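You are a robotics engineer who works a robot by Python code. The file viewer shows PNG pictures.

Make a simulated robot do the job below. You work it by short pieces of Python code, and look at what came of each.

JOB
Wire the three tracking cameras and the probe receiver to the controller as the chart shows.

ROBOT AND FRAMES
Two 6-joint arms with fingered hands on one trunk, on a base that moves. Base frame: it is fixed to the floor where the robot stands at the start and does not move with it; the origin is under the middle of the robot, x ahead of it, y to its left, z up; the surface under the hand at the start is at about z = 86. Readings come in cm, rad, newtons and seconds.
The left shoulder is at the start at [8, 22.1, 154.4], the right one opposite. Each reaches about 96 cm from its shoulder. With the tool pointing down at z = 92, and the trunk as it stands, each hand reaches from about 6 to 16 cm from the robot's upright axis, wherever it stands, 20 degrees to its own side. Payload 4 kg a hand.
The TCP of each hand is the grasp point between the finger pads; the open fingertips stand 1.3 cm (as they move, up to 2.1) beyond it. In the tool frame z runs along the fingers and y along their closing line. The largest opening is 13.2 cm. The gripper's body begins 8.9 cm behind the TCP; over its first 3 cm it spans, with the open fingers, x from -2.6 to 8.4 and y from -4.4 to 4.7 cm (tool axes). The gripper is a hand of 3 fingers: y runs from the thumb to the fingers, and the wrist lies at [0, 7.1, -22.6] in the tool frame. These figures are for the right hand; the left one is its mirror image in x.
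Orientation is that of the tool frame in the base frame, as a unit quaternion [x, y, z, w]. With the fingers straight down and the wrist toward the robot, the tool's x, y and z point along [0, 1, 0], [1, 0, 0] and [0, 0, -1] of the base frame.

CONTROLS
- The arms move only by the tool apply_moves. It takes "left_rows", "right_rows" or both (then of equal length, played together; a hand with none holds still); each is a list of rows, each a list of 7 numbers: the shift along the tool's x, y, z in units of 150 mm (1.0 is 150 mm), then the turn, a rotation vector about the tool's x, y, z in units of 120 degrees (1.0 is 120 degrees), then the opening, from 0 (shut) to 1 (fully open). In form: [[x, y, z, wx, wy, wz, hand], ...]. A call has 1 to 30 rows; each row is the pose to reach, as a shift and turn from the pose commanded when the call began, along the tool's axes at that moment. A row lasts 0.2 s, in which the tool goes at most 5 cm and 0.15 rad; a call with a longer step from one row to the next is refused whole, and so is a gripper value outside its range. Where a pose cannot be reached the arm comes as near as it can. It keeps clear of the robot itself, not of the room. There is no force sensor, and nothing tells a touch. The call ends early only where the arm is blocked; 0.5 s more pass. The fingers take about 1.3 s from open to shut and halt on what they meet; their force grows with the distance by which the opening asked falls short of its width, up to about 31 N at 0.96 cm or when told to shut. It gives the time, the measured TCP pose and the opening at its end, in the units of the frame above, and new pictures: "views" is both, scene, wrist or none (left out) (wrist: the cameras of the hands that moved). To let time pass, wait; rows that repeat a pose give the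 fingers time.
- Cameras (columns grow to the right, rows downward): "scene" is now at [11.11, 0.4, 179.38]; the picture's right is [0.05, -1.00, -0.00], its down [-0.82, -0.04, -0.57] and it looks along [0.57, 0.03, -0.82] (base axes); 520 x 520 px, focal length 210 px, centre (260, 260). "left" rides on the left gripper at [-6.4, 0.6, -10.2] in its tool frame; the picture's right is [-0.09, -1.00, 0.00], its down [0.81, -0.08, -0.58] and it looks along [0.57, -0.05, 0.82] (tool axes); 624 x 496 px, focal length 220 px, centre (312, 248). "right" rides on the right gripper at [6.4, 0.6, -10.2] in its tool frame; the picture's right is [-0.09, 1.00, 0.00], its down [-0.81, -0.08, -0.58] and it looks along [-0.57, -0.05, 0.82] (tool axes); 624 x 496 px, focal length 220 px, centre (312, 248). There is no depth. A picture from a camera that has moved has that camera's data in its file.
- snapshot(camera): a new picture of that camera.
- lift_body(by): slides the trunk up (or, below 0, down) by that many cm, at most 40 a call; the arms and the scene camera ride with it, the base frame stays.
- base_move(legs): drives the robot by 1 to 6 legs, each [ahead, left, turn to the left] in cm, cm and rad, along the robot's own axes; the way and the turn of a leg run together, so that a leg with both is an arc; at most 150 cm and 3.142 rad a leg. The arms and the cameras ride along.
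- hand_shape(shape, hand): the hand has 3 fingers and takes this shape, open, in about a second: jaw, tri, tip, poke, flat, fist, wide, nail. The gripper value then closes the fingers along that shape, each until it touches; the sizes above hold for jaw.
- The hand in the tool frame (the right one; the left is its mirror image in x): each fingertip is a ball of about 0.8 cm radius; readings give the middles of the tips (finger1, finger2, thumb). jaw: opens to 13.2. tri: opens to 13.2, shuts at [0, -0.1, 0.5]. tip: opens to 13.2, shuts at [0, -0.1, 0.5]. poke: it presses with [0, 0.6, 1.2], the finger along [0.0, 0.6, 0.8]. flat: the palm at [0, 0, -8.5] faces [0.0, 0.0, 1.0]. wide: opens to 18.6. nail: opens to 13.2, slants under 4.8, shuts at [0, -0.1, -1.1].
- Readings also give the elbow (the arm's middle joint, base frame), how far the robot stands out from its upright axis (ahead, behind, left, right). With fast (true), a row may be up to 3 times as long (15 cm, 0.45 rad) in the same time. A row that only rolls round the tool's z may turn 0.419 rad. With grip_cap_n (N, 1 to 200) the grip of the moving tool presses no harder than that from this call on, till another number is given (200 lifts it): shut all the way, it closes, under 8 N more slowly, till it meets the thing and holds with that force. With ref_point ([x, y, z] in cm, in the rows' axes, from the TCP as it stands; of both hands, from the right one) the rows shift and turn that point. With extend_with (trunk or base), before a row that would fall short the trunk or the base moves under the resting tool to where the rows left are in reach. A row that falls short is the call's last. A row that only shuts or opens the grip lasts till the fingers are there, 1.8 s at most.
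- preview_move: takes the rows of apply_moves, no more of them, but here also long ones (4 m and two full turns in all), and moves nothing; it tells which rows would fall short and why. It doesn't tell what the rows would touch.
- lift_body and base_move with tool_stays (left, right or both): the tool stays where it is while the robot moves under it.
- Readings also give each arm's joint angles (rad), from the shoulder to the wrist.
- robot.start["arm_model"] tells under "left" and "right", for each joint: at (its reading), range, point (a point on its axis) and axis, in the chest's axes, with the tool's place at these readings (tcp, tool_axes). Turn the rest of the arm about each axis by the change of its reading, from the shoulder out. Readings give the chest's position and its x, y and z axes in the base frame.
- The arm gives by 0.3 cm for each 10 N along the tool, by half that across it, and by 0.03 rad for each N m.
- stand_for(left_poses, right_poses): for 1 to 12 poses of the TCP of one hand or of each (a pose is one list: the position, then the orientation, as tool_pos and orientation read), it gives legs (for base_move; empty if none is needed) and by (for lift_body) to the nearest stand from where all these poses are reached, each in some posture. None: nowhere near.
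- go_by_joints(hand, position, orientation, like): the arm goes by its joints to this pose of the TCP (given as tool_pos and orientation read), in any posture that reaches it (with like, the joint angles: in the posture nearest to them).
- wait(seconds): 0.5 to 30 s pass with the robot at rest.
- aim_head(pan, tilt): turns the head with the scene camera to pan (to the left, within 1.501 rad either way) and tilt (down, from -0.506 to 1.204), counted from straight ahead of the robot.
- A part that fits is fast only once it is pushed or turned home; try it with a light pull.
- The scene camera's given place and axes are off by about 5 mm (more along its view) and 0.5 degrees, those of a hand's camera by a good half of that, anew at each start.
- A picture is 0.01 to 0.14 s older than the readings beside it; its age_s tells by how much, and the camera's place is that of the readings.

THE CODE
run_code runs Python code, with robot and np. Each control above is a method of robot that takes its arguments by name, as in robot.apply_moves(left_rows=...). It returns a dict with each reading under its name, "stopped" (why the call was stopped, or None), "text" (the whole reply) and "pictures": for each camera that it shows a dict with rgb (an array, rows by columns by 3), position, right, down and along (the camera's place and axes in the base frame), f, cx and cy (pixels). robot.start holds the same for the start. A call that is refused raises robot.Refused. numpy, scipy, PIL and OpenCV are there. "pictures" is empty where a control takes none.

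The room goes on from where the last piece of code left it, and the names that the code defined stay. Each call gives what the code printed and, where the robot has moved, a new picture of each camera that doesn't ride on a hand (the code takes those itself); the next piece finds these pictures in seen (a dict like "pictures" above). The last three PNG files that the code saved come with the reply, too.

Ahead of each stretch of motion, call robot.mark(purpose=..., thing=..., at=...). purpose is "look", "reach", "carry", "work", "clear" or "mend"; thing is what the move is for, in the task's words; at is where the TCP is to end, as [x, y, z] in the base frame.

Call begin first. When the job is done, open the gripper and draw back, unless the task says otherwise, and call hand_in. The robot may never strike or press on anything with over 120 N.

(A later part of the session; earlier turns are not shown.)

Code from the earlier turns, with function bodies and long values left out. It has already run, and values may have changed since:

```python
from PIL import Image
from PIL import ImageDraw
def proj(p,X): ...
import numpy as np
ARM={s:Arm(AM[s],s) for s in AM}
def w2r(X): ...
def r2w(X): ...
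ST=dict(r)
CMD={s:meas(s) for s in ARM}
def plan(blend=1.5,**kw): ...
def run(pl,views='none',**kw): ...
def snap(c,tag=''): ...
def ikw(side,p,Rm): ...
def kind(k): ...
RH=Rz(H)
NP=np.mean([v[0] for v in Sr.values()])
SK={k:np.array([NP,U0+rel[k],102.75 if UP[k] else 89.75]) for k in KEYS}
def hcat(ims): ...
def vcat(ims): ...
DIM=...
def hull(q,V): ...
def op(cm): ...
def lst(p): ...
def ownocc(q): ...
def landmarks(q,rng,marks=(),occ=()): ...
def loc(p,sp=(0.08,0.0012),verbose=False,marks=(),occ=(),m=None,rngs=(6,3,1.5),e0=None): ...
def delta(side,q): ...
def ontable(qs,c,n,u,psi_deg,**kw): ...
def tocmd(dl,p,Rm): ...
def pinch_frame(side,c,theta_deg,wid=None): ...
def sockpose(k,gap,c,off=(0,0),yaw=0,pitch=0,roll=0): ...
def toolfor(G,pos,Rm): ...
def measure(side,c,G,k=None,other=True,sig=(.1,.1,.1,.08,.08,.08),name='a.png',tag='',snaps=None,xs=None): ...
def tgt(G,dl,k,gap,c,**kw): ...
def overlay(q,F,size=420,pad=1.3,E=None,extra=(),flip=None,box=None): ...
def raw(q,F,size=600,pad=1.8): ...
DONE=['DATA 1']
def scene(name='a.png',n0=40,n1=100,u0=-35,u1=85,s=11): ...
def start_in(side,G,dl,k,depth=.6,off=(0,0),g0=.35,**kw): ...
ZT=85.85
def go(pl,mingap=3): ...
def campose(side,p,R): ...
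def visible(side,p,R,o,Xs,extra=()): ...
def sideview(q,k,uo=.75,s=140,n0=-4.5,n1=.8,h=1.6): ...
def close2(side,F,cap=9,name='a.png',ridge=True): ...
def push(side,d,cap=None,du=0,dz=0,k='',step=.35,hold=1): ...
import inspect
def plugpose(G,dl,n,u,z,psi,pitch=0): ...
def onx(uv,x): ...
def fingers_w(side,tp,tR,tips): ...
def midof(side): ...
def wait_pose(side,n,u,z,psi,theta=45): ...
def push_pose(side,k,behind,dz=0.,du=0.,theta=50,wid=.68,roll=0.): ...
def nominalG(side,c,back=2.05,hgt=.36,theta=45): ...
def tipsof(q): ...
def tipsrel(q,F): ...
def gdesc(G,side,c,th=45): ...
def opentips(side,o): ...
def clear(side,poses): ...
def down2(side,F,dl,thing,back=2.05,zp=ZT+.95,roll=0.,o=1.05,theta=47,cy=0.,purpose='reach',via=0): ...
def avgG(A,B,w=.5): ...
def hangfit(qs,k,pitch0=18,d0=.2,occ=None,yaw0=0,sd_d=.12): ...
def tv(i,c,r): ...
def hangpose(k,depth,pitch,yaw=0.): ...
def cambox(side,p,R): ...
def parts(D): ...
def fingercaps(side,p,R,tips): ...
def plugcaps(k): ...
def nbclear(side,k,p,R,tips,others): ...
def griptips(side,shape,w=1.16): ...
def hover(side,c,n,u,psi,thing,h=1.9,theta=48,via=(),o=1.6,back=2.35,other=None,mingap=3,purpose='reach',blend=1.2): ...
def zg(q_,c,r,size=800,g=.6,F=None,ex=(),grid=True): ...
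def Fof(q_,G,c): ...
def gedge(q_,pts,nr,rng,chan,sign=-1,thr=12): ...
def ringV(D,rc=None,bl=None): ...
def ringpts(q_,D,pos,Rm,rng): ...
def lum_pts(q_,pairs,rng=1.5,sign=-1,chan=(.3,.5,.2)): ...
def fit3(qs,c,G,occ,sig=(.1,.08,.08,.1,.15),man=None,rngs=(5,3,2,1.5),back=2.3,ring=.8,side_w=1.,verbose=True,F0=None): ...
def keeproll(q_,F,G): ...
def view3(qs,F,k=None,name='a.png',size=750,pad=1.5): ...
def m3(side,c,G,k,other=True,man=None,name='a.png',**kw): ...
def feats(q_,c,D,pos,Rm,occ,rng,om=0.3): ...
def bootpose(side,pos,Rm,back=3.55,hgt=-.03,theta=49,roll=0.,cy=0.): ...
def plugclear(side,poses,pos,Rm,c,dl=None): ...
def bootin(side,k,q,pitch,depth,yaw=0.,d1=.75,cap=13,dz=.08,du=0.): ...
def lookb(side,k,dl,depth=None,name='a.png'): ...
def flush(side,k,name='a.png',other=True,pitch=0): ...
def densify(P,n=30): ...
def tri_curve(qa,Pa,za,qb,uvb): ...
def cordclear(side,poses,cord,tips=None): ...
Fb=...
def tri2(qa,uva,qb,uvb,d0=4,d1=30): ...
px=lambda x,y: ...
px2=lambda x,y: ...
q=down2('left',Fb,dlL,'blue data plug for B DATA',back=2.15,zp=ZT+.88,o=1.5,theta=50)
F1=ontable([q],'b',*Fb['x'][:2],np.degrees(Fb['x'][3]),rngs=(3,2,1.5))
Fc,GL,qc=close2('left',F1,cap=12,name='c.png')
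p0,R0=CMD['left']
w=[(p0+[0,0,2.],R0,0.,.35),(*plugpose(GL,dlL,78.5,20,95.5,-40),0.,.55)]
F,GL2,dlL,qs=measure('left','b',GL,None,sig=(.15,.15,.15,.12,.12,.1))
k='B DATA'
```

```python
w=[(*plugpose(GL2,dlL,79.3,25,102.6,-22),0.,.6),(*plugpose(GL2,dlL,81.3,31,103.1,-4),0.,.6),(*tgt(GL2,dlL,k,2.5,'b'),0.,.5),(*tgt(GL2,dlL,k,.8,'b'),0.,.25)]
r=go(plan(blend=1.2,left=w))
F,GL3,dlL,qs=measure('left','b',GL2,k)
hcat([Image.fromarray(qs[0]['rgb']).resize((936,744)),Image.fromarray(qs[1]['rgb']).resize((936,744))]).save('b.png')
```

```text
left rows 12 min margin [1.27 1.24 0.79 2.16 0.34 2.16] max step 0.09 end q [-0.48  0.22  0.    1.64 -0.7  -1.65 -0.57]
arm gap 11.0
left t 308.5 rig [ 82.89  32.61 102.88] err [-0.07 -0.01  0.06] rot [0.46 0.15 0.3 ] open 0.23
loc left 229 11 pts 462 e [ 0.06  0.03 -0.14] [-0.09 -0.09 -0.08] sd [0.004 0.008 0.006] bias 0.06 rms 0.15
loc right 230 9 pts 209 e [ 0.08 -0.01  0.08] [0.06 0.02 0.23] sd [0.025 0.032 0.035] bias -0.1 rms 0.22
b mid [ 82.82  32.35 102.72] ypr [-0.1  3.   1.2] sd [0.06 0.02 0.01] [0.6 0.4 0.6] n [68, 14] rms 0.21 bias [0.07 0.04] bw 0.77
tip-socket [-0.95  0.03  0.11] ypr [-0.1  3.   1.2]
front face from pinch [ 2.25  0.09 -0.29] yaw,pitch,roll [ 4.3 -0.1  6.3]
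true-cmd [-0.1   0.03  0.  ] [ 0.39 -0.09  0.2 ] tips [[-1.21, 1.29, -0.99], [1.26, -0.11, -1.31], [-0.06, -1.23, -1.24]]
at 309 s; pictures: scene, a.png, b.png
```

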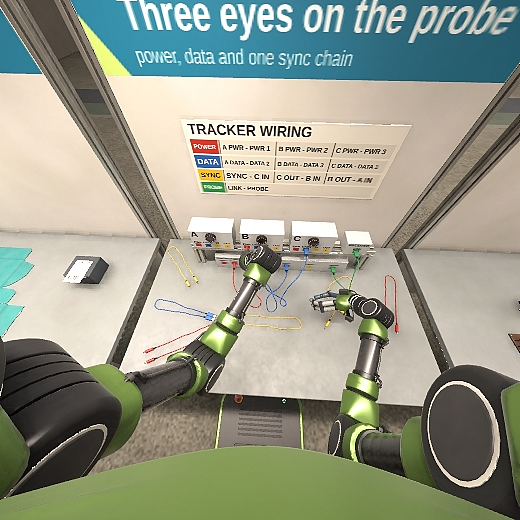

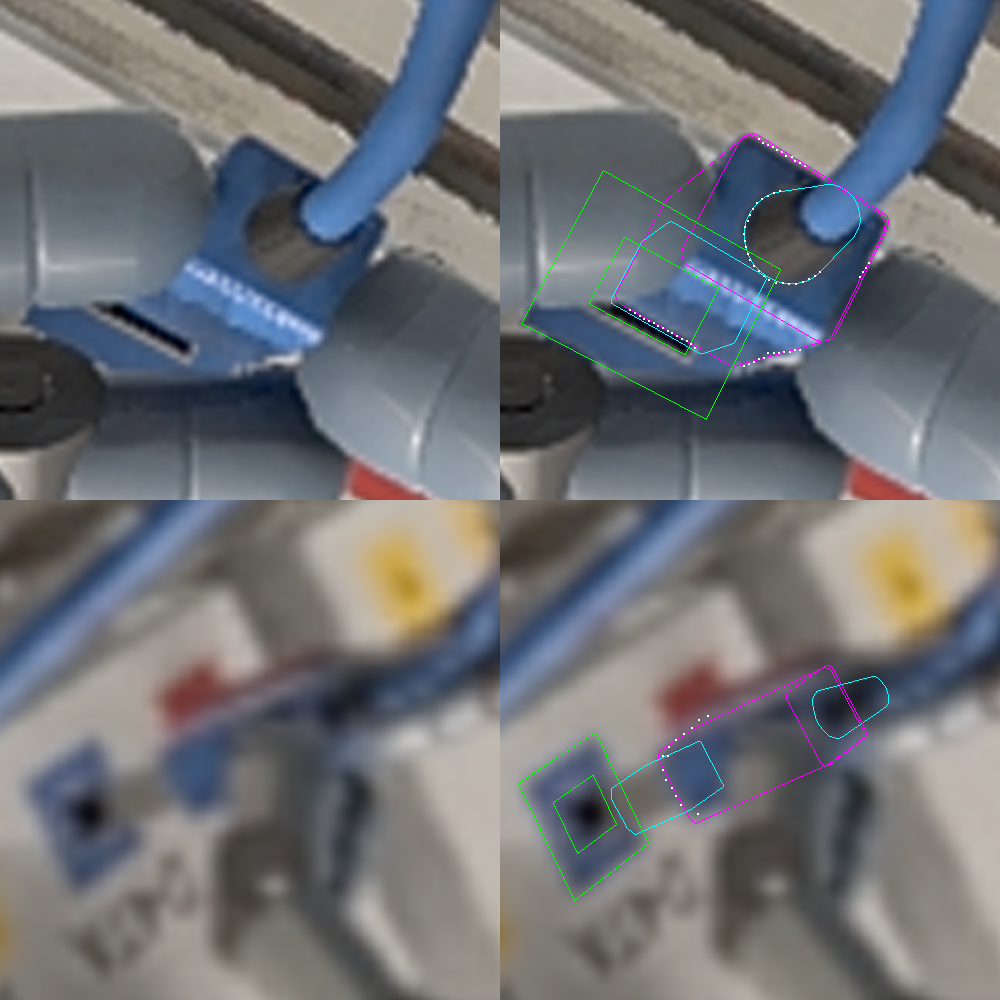

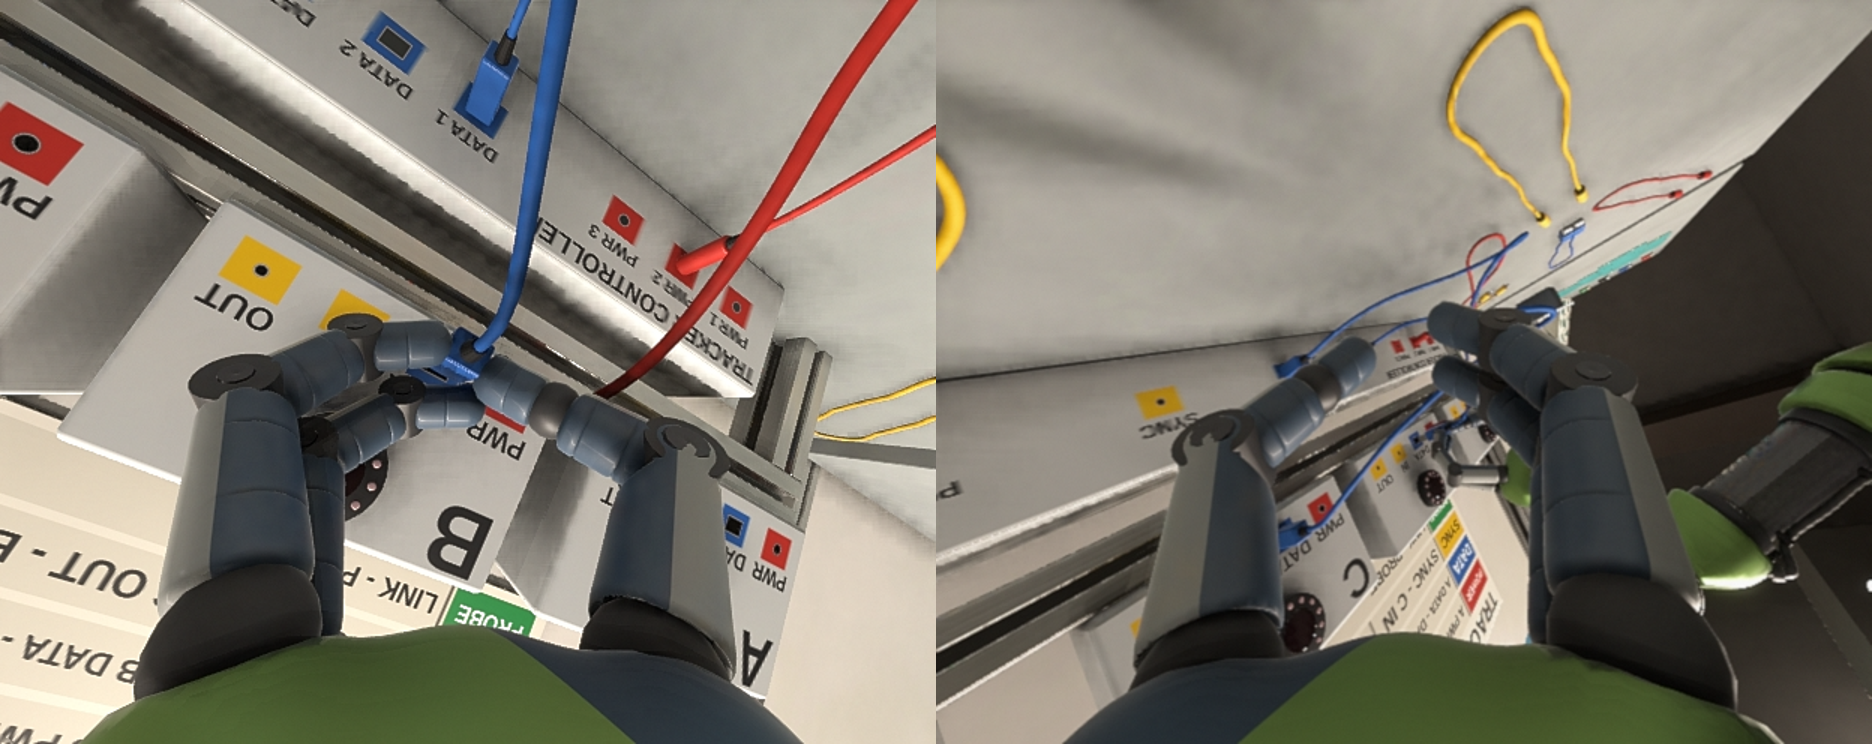

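```python
start_in('left',GL3,dlL,k,depth=.65,pitch=np.radians(2),roll=np.radians(.8))
F,GL4,d4,qs=measure('left','b',GL3,k,sig=(.2,.1,.1,.05,.05,.05)); print('lag',w2r(d4[0]-dlL[0]).round(2))
```

```text
left t 310.8 rig [ 84.23  32.46 102.79] err [-0.33 -0.14  0.03] rot [-0.04  0.15  0.14] open 0.23
loc left 231 12 pts 448 e [ 0.11  0.11 -0.07] [-0.07 -0.09 -0.01] sd [0.003 0.007 0.005] bias 0.07 rms 0.17
loc right 232 9 pts 207 e [0.01 0.22 0.17] [-0.07 -0.03  0.09] sd [0.025 0.033 0.037] bias -0.1 rms 0.2
b mid [ 84.16  32.2  102.7 ] ypr [ 0.8  0.8 -0.7] sd [0.07 0.04 0.02] [1.2 0.4 0.6] n [67, 14] rms 0.26 bias [0.17 0.05] bw 0.77
tip-socket [ 0.39 -0.09 -0.02] ypr [ 0.8  0.8 -0.7]
front face from pinch [ 2.17  0.1  -0.3 ] yaw,pitch,roll [ 5.3 -1.1  5.2]
true-cmd [-0.28 -0.09  0.03] [0.01 0.07 0.15] tips [[-1.2, 1.37, -1.06], [1.23, -0.15, -1.47], [0.03, -1.1, -1.4]]
lag [-0.18 -0.12  0.03]
at 311 s; pictures: scene, a.png
```

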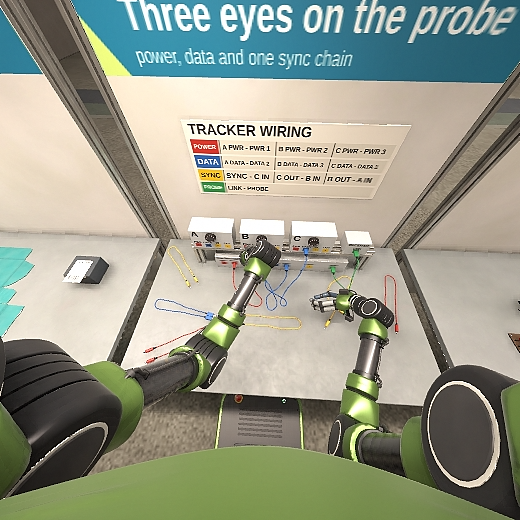

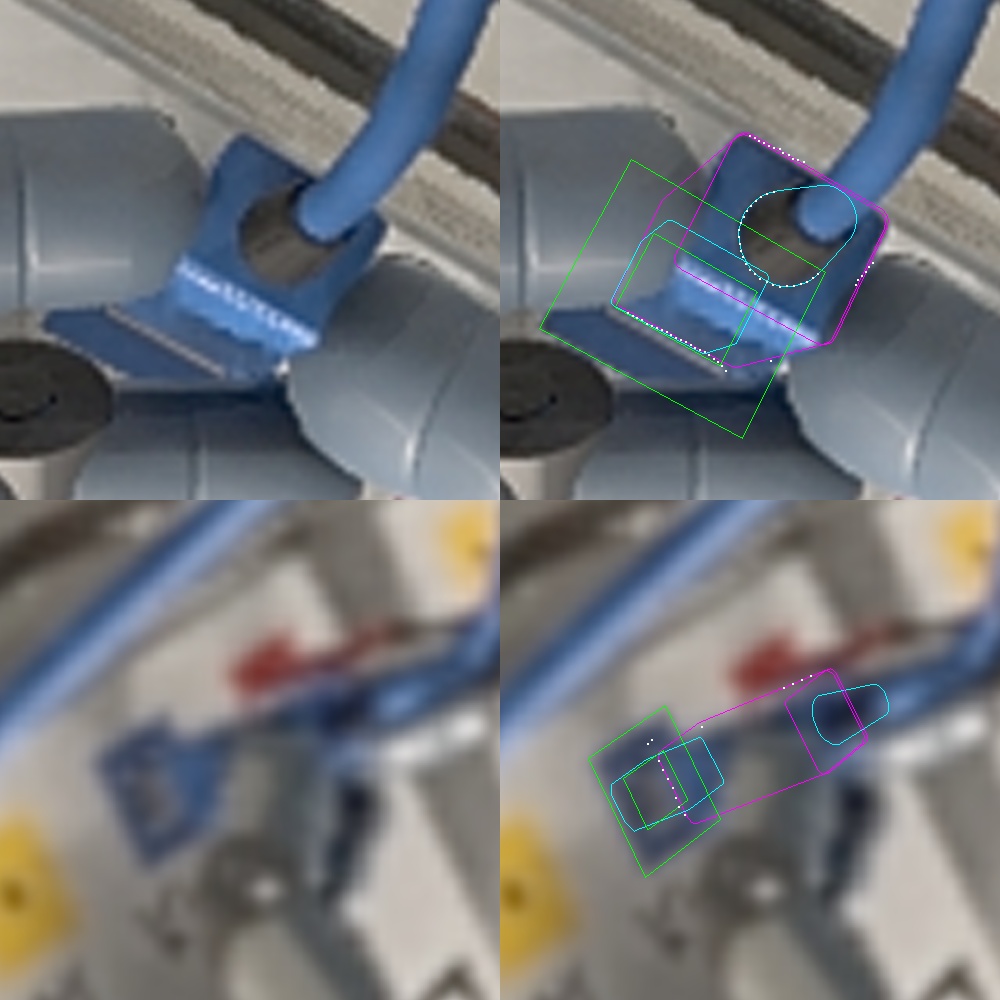

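```python
push('left',1.45,cap=16,du=.1,k=k)
F,GL5,d5,qs=measure('left','b',GL4,k,sig=(.25,.1,.1,.05,.05,.05)); print('lag',w2r(d5[0]-dlL[0]).round(2),tipsrel(qs[0],F).round(2).tolist(),[round(float((v@RH)[:,0].max()),2) for v in ownocc(qs[0])][3:5])
sideview(qs[1],k,uo=.72).save('b.png')
```

```text
left t 312.3 rig [ 84.83  32.43 102.81] err [-1.18 -0.26  0.05] rot [0.1  0.18 0.07] open 0.32
loc left 233 11 pts 434 e [ 0.08  0.08 -0.04] [-0.09 -0.18 -0.03] sd [0.003 0.006 0.005] bias 0.06 rms 0.15
loc right 234 9 pts 205 e [ 0.08  0.14 -0.01] [ 0.03  0.12 -0.  ] sd [0.021 0.027 0.055] bias -0.13 rms 0.16
b mid [ 84.76  32.13 102.68] ypr [-0.7 -2.2 -1.3] sd [0.08 0.06 0.05] [1.9 1.8 0.7] n [40, 10] rms 0.29 bias [0.08 0.03] bw 0.78
tip-socket [ 0.99 -0.23 -0.17] ypr [-0.7 -2.2 -1.3]
front face from pinch [ 2.19  0.04 -0.4 ] yaw,pitch,roll [ 4.3 -4.3  4.5]
true-cmd [-1.14 -0.22  0.04] [ 0.13  0.   -0.07] tips [[-1.17, 1.43, -1.13], [1.22, -0.4, -1.54], [-0.03, -1.02, -1.35]]
lag [-1.05 -0.25  0.03] [[-2.26, -1.43, 0.43], [-1.54, 1.27, 1.61], [-2.24, 1.32, 0.35]] [85.51, 85.52]
at 312 s; pictures: scene, a.png, b.png
```

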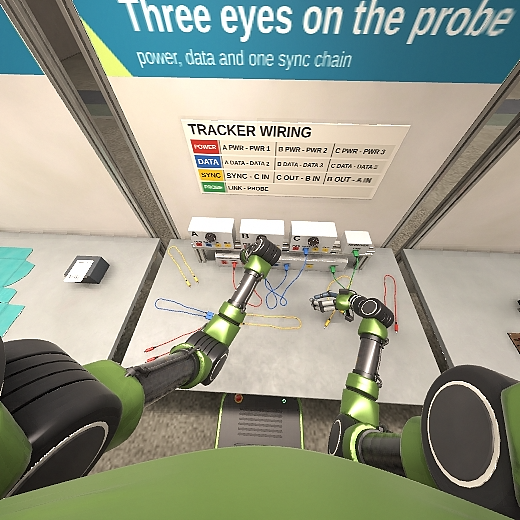

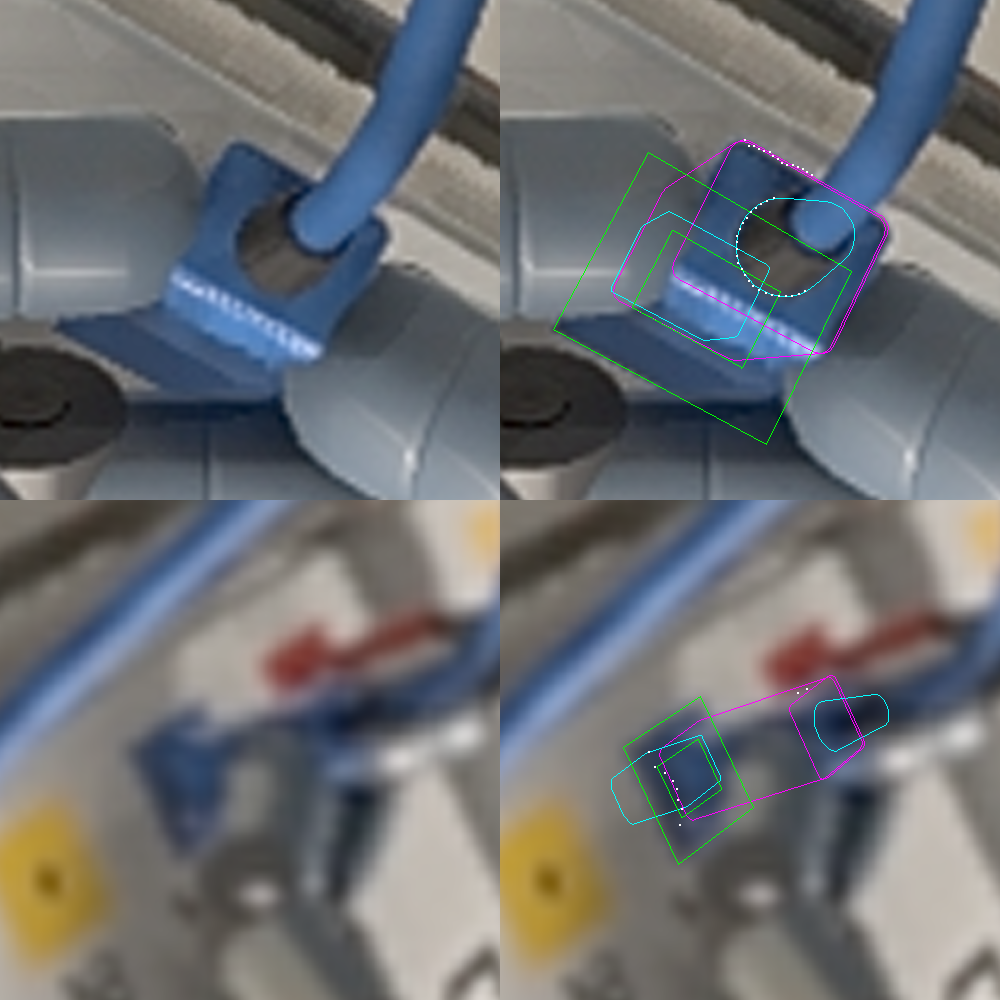

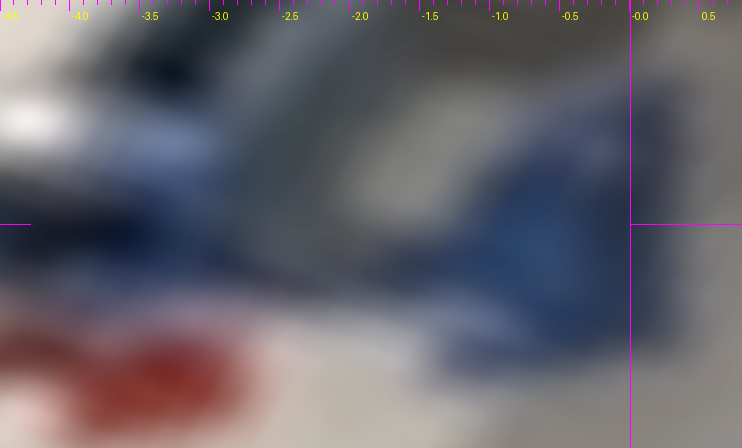

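```python
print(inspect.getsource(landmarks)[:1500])
hp,hR=hangpose(k,1.0,0)
for th,ro in ((50,0),(50,8),(50,14),(45,8)):
    p_,R_=bootpose('left',*sockpose(k,-1.29,'b'),back=3.3,theta=th,roll=ro); print(th,ro,nbclear('left',k,p_,R_,[[-1.2,.7,-1.1],[1.2,.25,-1.25],[0,-.5,-1.45]],DONE))
```

```text
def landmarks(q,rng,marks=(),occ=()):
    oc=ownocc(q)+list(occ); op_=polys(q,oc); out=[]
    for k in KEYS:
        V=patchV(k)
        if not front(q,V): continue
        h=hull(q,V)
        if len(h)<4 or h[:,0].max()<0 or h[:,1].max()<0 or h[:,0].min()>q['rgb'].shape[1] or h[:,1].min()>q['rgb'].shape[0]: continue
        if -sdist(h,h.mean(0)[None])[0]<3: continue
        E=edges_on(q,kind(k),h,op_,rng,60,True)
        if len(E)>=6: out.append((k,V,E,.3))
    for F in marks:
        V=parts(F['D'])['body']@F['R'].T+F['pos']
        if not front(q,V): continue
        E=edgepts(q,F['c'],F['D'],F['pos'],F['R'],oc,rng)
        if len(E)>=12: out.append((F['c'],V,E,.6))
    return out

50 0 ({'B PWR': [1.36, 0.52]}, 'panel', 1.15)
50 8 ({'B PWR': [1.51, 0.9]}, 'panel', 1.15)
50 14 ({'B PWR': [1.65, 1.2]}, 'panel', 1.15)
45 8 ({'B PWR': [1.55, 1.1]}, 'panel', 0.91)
at 312 s; pictures: none, as the robot has not moved
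```

```python
p0,R0=CMD['left']; dl0=(r2w([-.03,-.03,.02]),dlL[1])
g_=tocmd(dl0,*bootpose('left',*hangpose(k,1.0,0),back=3.45,theta=48,roll=5,hgt=-.03))
robot.mark(purpose='mend',thing='blue data plug in B DATA: grip its rear end',at=lst(g_[0]))
p1=p0+r2w([-1.0,-.08,0])
run({'left':[(p0+r2w([-.5,-.04,0]),R0,0.),(p1,R0,0.),(p1,R0,op(1.45))]})
pl=plan(blend=.6,left=[(*g_,op(1.45),.3)]); run(pl)
q=loc(snap('left'),sp=(.15,.002)); q2=loc(snap('right'),sp=(.15,.002),occ=ownocc(q))
F1=hangfit([q,q2],k,0,1.0,occ=[ownocc(q),ownocc(q)+ownocc(q2)],sd_d=.25); print(tipsrel(q,F1).round(2).tolist(),w2r(delta('left',q)[0]).round(2)); view3([q,q2],F1,k,pad=2.2)
```

```text
left t 314.1 rig [ 84.55  32.54 102.54] err [-0.46 -0.08 -0.22] rot [ 0.46  0.07 -0.39] open 1.68
left t 316.0 rig [ 83.6   32.76 102.57] err [ 0.01  0.01 -0.02] rot [0.03 0.01 0.07] open 1.48
b mid [ 84.6   32.31 102.7 ] ypr [0.6 3.8 0. ] sd [0.06 0.02 0.01] [0.6 0.4 0. ] n [76, 11] rms 0.39 bias [0.03 0.02] bw 0.76
('tip-socket', array([0.83, 0.01, 0.12]), 'ypr', array([0.6, 3.8, 0. ]))
[[-2.96, -1.6, 0.24], [-1.62, -0.35, 1.8], [-3.61, 1.89, -0.06]] [-0.    0.03 -0.  ]
at 316 s; pictures: scene, a.png
```

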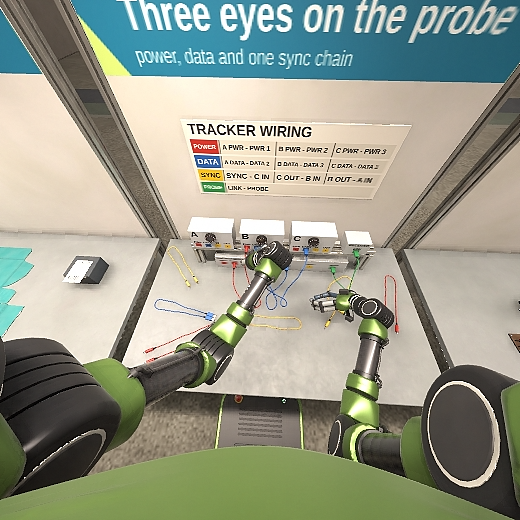

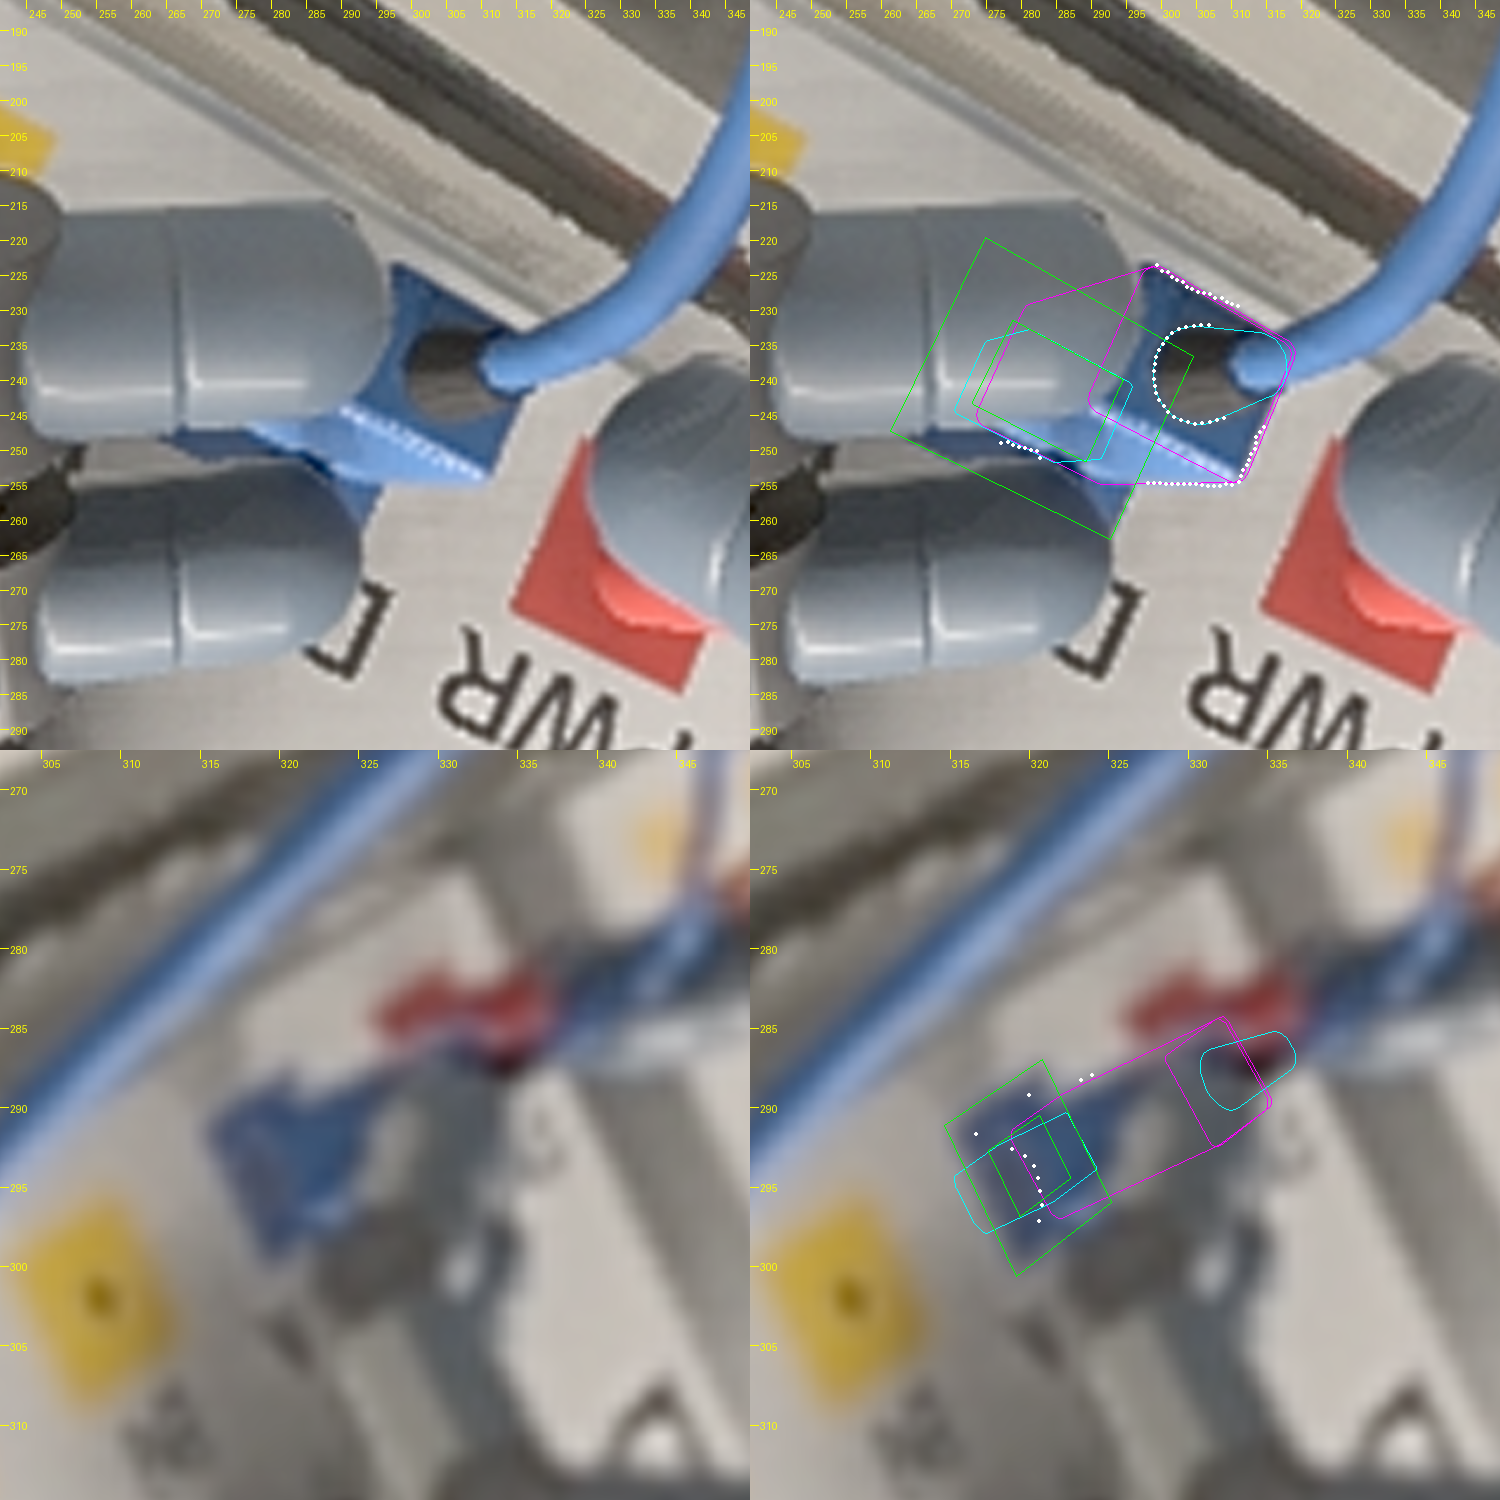

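```python
dlL=delta('left',q); p0,R0=CMD['left']; p1=p0+r2w([-.28,-.08,-.05]); run({'left':[(p1,R0,op(1.0)),(p1,R0,0.)]},grip_cap_n=14); print(ST['left_fingertips'])
push('left',1.4,dz=.2,k=k,step=.3)
qs=lookb('left',k,dlL)
```

```text
left t 317.5 rig [ 83.32  32.61 102.69] err [ 0.   -0.06  0.15] rot [-0.02 -0.13  0.04] open 0.46
[[-1.29, 1.2, -1.12], [1.21, 0.63, -1.11], [0.03, -1.17, -1.21]]
left t 318.9 rig [ 83.85  32.6  102.48] err [-0.87 -0.07 -0.26] rot [0.08 0.19 0.08] open 0.06
lag [-0.77 -0.   -0.17] tips [[-1.24, 0.8, -1.19], [1.16, 0.25, -1.39], [0.03, -0.58, -1.61]] rel seated plug [[-3.44, -1.09, -0.13], [-2.53, 0.61, 1.42], [-3.59, 0.75, 0.46]]
at 319 s; pictures: scene, a.png
```

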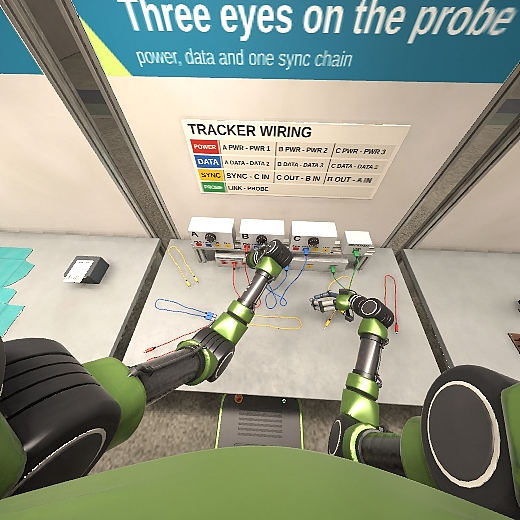

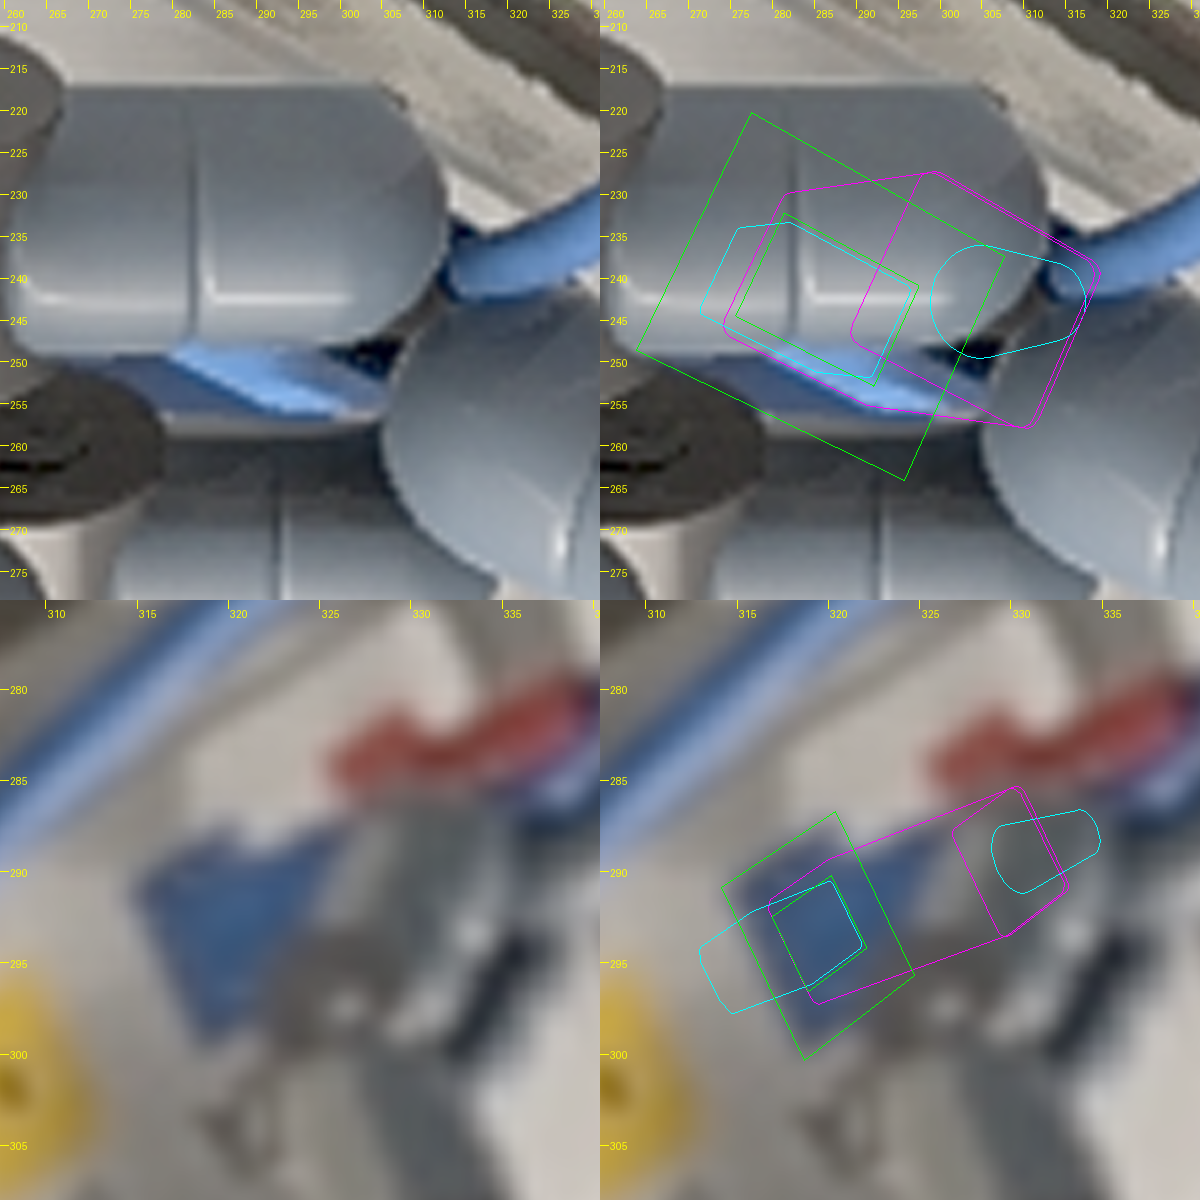

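```python
push('left',-1.2,dz=-.1,k=k,step=.35)
q=loc(snap('left'),sp=(.15,.002)); print('lag',w2r(delta('left',q)[0]-dlL[0]).round(2),ST['left_fingertips'])
p0,R0=CMD['left']; p1,R1=wait_pose('left',77,36,108.5,-12,40)
robot.mark(purpose='clear',thing='blue data plug in B DATA',at=lst(p1))
go(plan(blend=.8,left=[(p0+r2w([0,0,.05]),R0,op(1.0),.5),(p0+r2w([-1.2,0,2.]),R0,op(1.4),.5),(p1,R1,op(2.),.8)]))
qs=flush('left',k); scene('b.png'); hcat([Image.fromarray(qs[0]['rgb']).resize((936,744)),Image.fromarray(qs[1]['rgb']).resize((936,744))]).save('c.png')
```

```text
left t 320.5 rig [ 83.57  32.69 102.75] err [0.05 0.02 0.11] rot [-0.02 -0.13  0.04] open 0.0
lag [0.12 0.02 0.01] [[-1.21, 0.81, -0.98], [1.18, 0.16, -1.28], [0.01, -0.49, -1.44]]
left rows 6 min margin [1.33 1.33 0.64 2.07 0.14 2.08] max step 0.17 end q [-0.44  0.17  0.    1.92 -0.73 -1.87 -0.92]
arm gap 19.4
left t 322.7 rig [ 77.88  36.11 108.09] err [-0.05 -0.01 -0.17] rot [-0.07 -0.05  0.07] open 1.96
b mid [ 84.88  32.28 102.71] ypr [ 1.   1.6 -0. ] sd [0.05 0.01 0.02] [0.6 1.  0. ] n [41, 25] rms 0.35 bias [-0.04  0.05] bw 0.73
('tip-socket', array([1.11, 0.  , 0.03]), 'ypr', array([ 1. ,  1.6, -0. ]))
B DATA gap 0.18 +- 0.05
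at 323 s; pictures: scene, a.png, b.png, c.png
```

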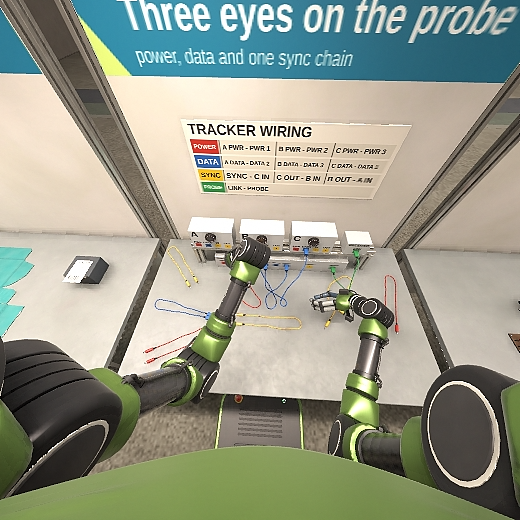

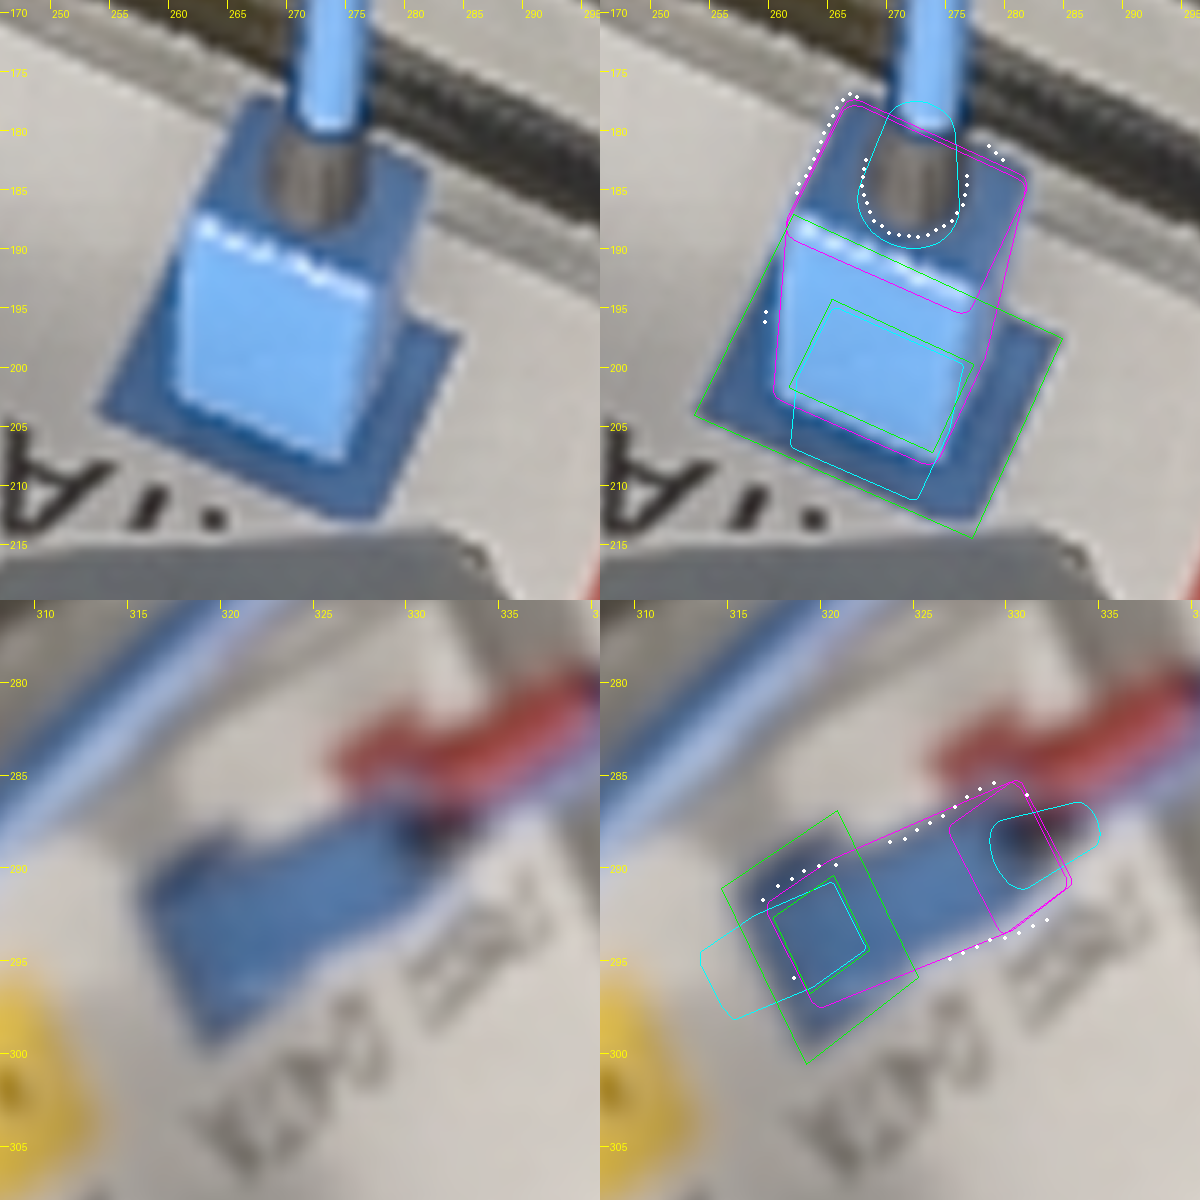

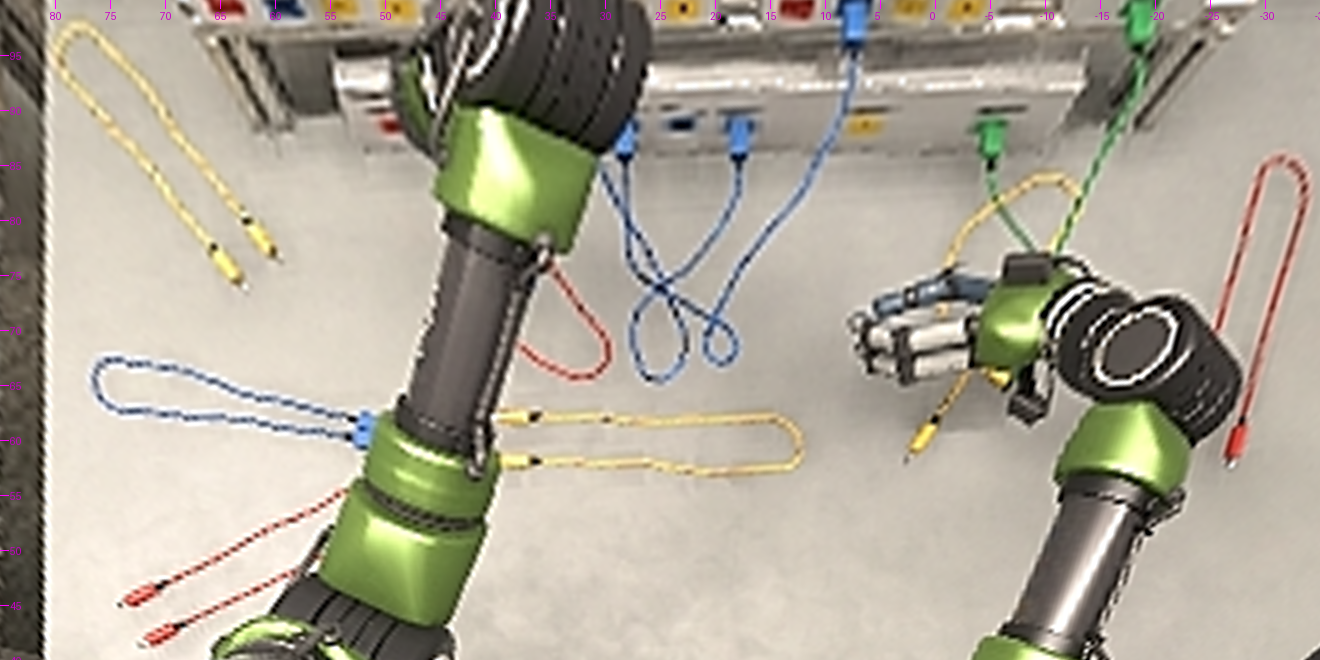

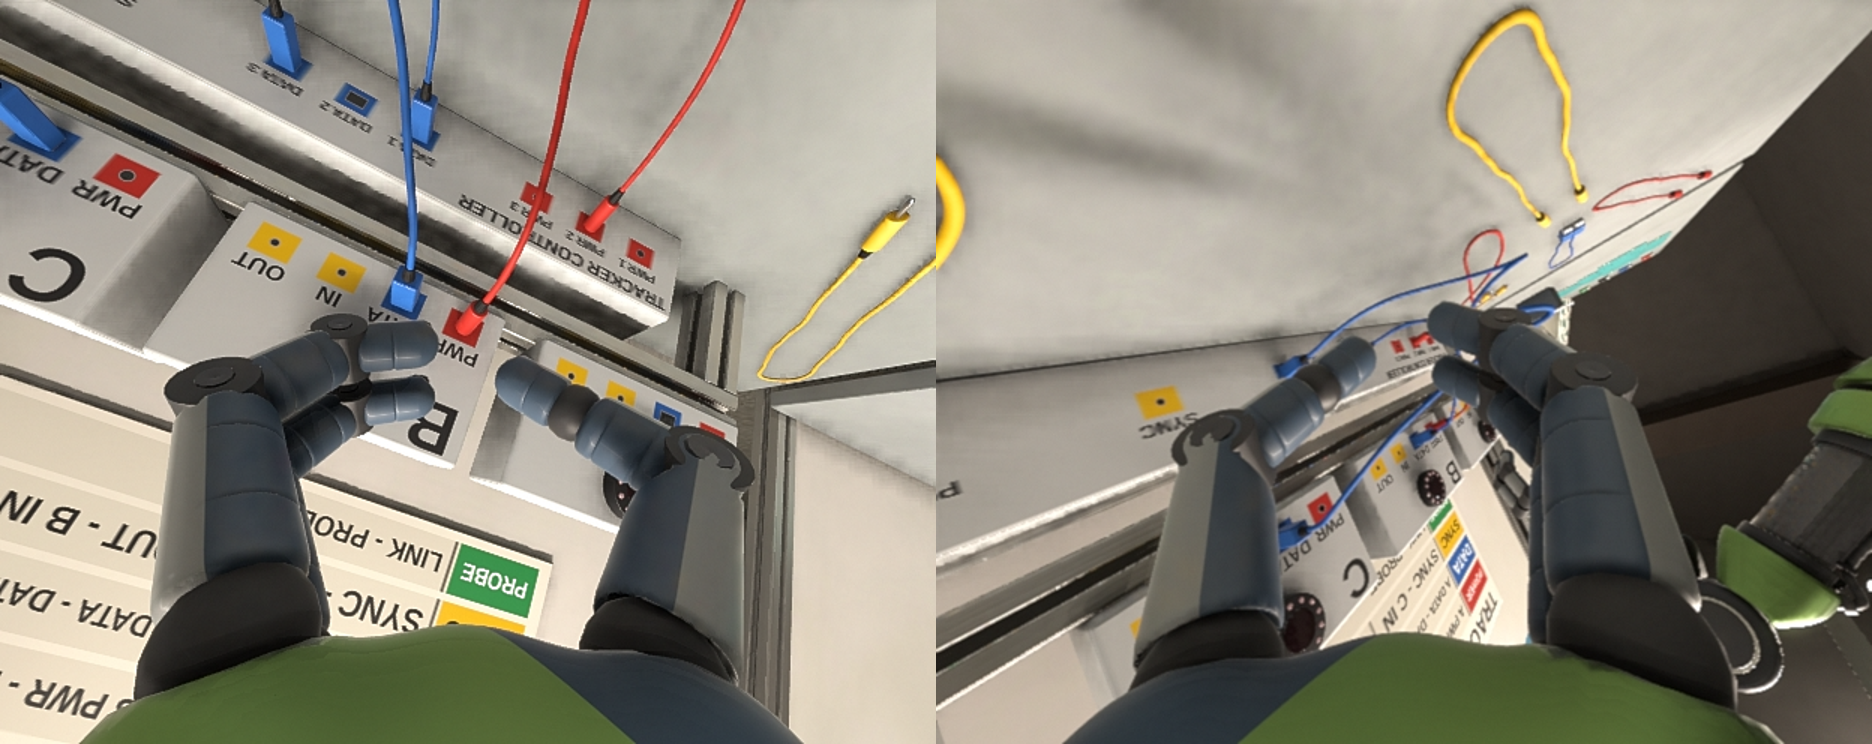

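```python
DONE.append('B DATA'); q,q2=qs
def flushview(q_,k_,size=450,pad=1.5):
    c=kind(k_); pos,Rm=sockpose(k_,-DIM[c]['nl'],c); Fi=dict(pos=pos,R=Rm,D=DIM[c],c=c); uv=proj(q_,parts(DIM[c])['body']@Rm.T+pos); c_=(uv.max(0)+uv.min(0))/2; r=max((uv.max(0)-uv.min(0)).max()/2*pad,9)
    im=zg(q_,c_,r,size,grid=False); im2=im.copy(); d=ImageDraw.Draw(im2); h=[tuple(v) for v in (hull(q_,parts(DIM[c])['body']@Rm.T+pos)-c_)*size/2/r+size/2]; d.line(h+h[:1],fill=(255,0,255)); d.text((4,4),k_,fill=(0,255,0)); return vcat([im,im2])
hcat([flushview(q,k_) for k_ in('B PWR','PWR 2','DATA 1','DATA 3')]).save('a.png')
LENS={'A':51.2,'B':30.2,'C':9.2}
def lensclear(C):
    X=C[:,:3]@RH; o=[]
    for u_ in LENS.values():
        dr=np.maximum(np.hypot(X[:,1]-u_,X[:,2]-108.6)-2.2,0); dn=np.maximum(NP-1.2-X[:,0],0); o.append((np.hypot(dr,dn)-C[:,3]).min())
    return round(float(min(o)),2)
_nb=nbclear
def nbclear(side,k,p,R,tips,others): return _nb(side,k,p,R,tips,others)+('lens',lensclear(fingercaps(side,p,R,tips)))
gt=[[1.2,1.05,-1.],[-1.2,.4,-1.25],[0,-.8,-1.3]]
def nailpose(side,pos,Rm,theta=50,back=2.35,hgt=.35):
    M,dy=pinch_frame(side,'y',theta); tR=Rm@M.T; return pos+Rm@np.array([-back,0,hgt])-tR@np.array([.6 if side=='right' else -.6,0,-.77]),tR
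for k_ in('B IN','C OUT'):
    for d_ in(.3,.7,1.36): print(k_,d_,nbclear('right',k_,*nailpose('right',*sockpose(k_,-d_,'y')),gt,DONE))
Xs=[r2w(SK[k_]+[-x,0,0]) for k_ in('B IN','C OUT') for x in(.3,2.2)]
ex=[]
for k_ in('B IN','C OUT'): ex+=fingers_w('right',*nailpose('right',*sockpose(k_,.8,'y')),gt)
for k_ in('B PWR','B DATA','C DATA'): c=kind(k_); pos,Rm=sockpose(k_,-DIM[c]['nl'],c); ex+=[v@Rm.T+pos for kk,v in parts(DIM[c]).items() if kk in('body','boot')]
for n_,u_,z_,ps,th in[(78,45,93,-75,52),(78,45,92,-65,52),(78,45,92,-75,58),(76,46,91,-70,55),(79,46,93,-85,52),(80,46,94,-80,55),(79,45,95,-75,55)]:
    p_,R_=wait_pose('left',n_,u_,z_,ps,th); so=ikw('left',p_,R_); print((n_,u_,z_,ps,th),w2r(campose('left',p_,R_)['position']).round(0),visible('left',p_,R_,2.,Xs,ex),[round(float(ARM['left'].margin(s).min()),2) for s in so],clear('left',[(p_,R_,op(2))]))
```

```text
B IN 0.3 ({'B PWR': [3.88, 4.08], 'B DATA': [0.11, 0.86]}, 'panel', 1.26, 'lens', 0.24)
B IN 0.7 ({'B PWR': [3.8, 4.08], 'B DATA': [0.03, 1.06]}, 'panel', 0.86, 'lens', -0.08)
B IN 1.36 ({'B PWR': [3.72, 4.12], 'B DATA': [0.02, 1.47]}, 'panel', 0.2, 'lens', -0.63)
C OUT 0.3 ({'C DATA': [3.63, 4.08]}, 'panel', 1.26, 'lens', 1.89)
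C OUT 0.7 ({'C DATA': [3.55, 4.08]}, 'panel', 0.86, 'lens', 1.59)
C OUT 1.36 ({'C DATA': [3.47, 4.12]}, 'panel', 0.2, 'lens', 1.08)
(78, 45, 93, -75, 52) [72. 54. 95.] ([[251.0, 318.0], [237.0, 315.0], [212.0, 271.0], [203.0, 268.0]], [4.6, 7.4, -6.4, -7.8]) [0.2, 0.56] ('max n', [83.0], 'min z', [6.04])
(78, 45, 92, -65, 52) [70. 53. 94.] ([[223.0, 317.0], [208.0, 314.0], [173.0, 263.0], [163.0, 259.0]], [5.8, -5.9, -28.0, -21.2]) [0.03, 0.81] ('max n', [81.9], 'min z', [5.04])
(78, 45, 92, -75, 58) [72. 54. 92.] ([[253.0, 309.0], [240.0, 306.0], [219.0, 257.0], [211.0, 254.0]], [6.6, 7.7, -7.2, -14.7]) [0.37, 0.46] ('max n', [83.0], 'min z', [5.03])
(76, 46, 91, -70, 55) [69. 55. 92.] ([[245.0, 318.0], [233.0, 316.0], [203.0, 265.0], [195.0, 262.0]], [6.7, 6.6, -10.3, -17.7]) [0.24, 0.57] ('max n', [80.4], 'min z', [4.03])
(79, 46, 93, -85, 52) [74. 56. 95.] ([[265.0, 323.0], [252.0, 319.0], [239.0, 282.0], [231.0, 279.0]], [3.8, 7.2, -7.7, -15.2]) [0.34, 0.31] ('max n', [84.9], 'min z', [6.04])
(80, 46, 94, -80, 55) [74. 56. 95.] ([[253.0, 301.0], [240.0, 297.0], [225.0, 260.0], [217.0, 257.0]], [3.3, 3.8, -4.4, -7.9]) [0.34, 0.41] ('max n', [85.4], 'min z', [7.03])
(79, 45, 95, -75, 55) [73. 54. 96.] ([[254.0, 294.0], [241.0, 290.0], [216.0, 252.0], [208.0, 249.0]], [2.7, -0.2, -12.4, -20.2]) [0.25, 0.56] ('max n', [84.0], 'min z', [8.03])
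at 323 s; pictures: a.png
```

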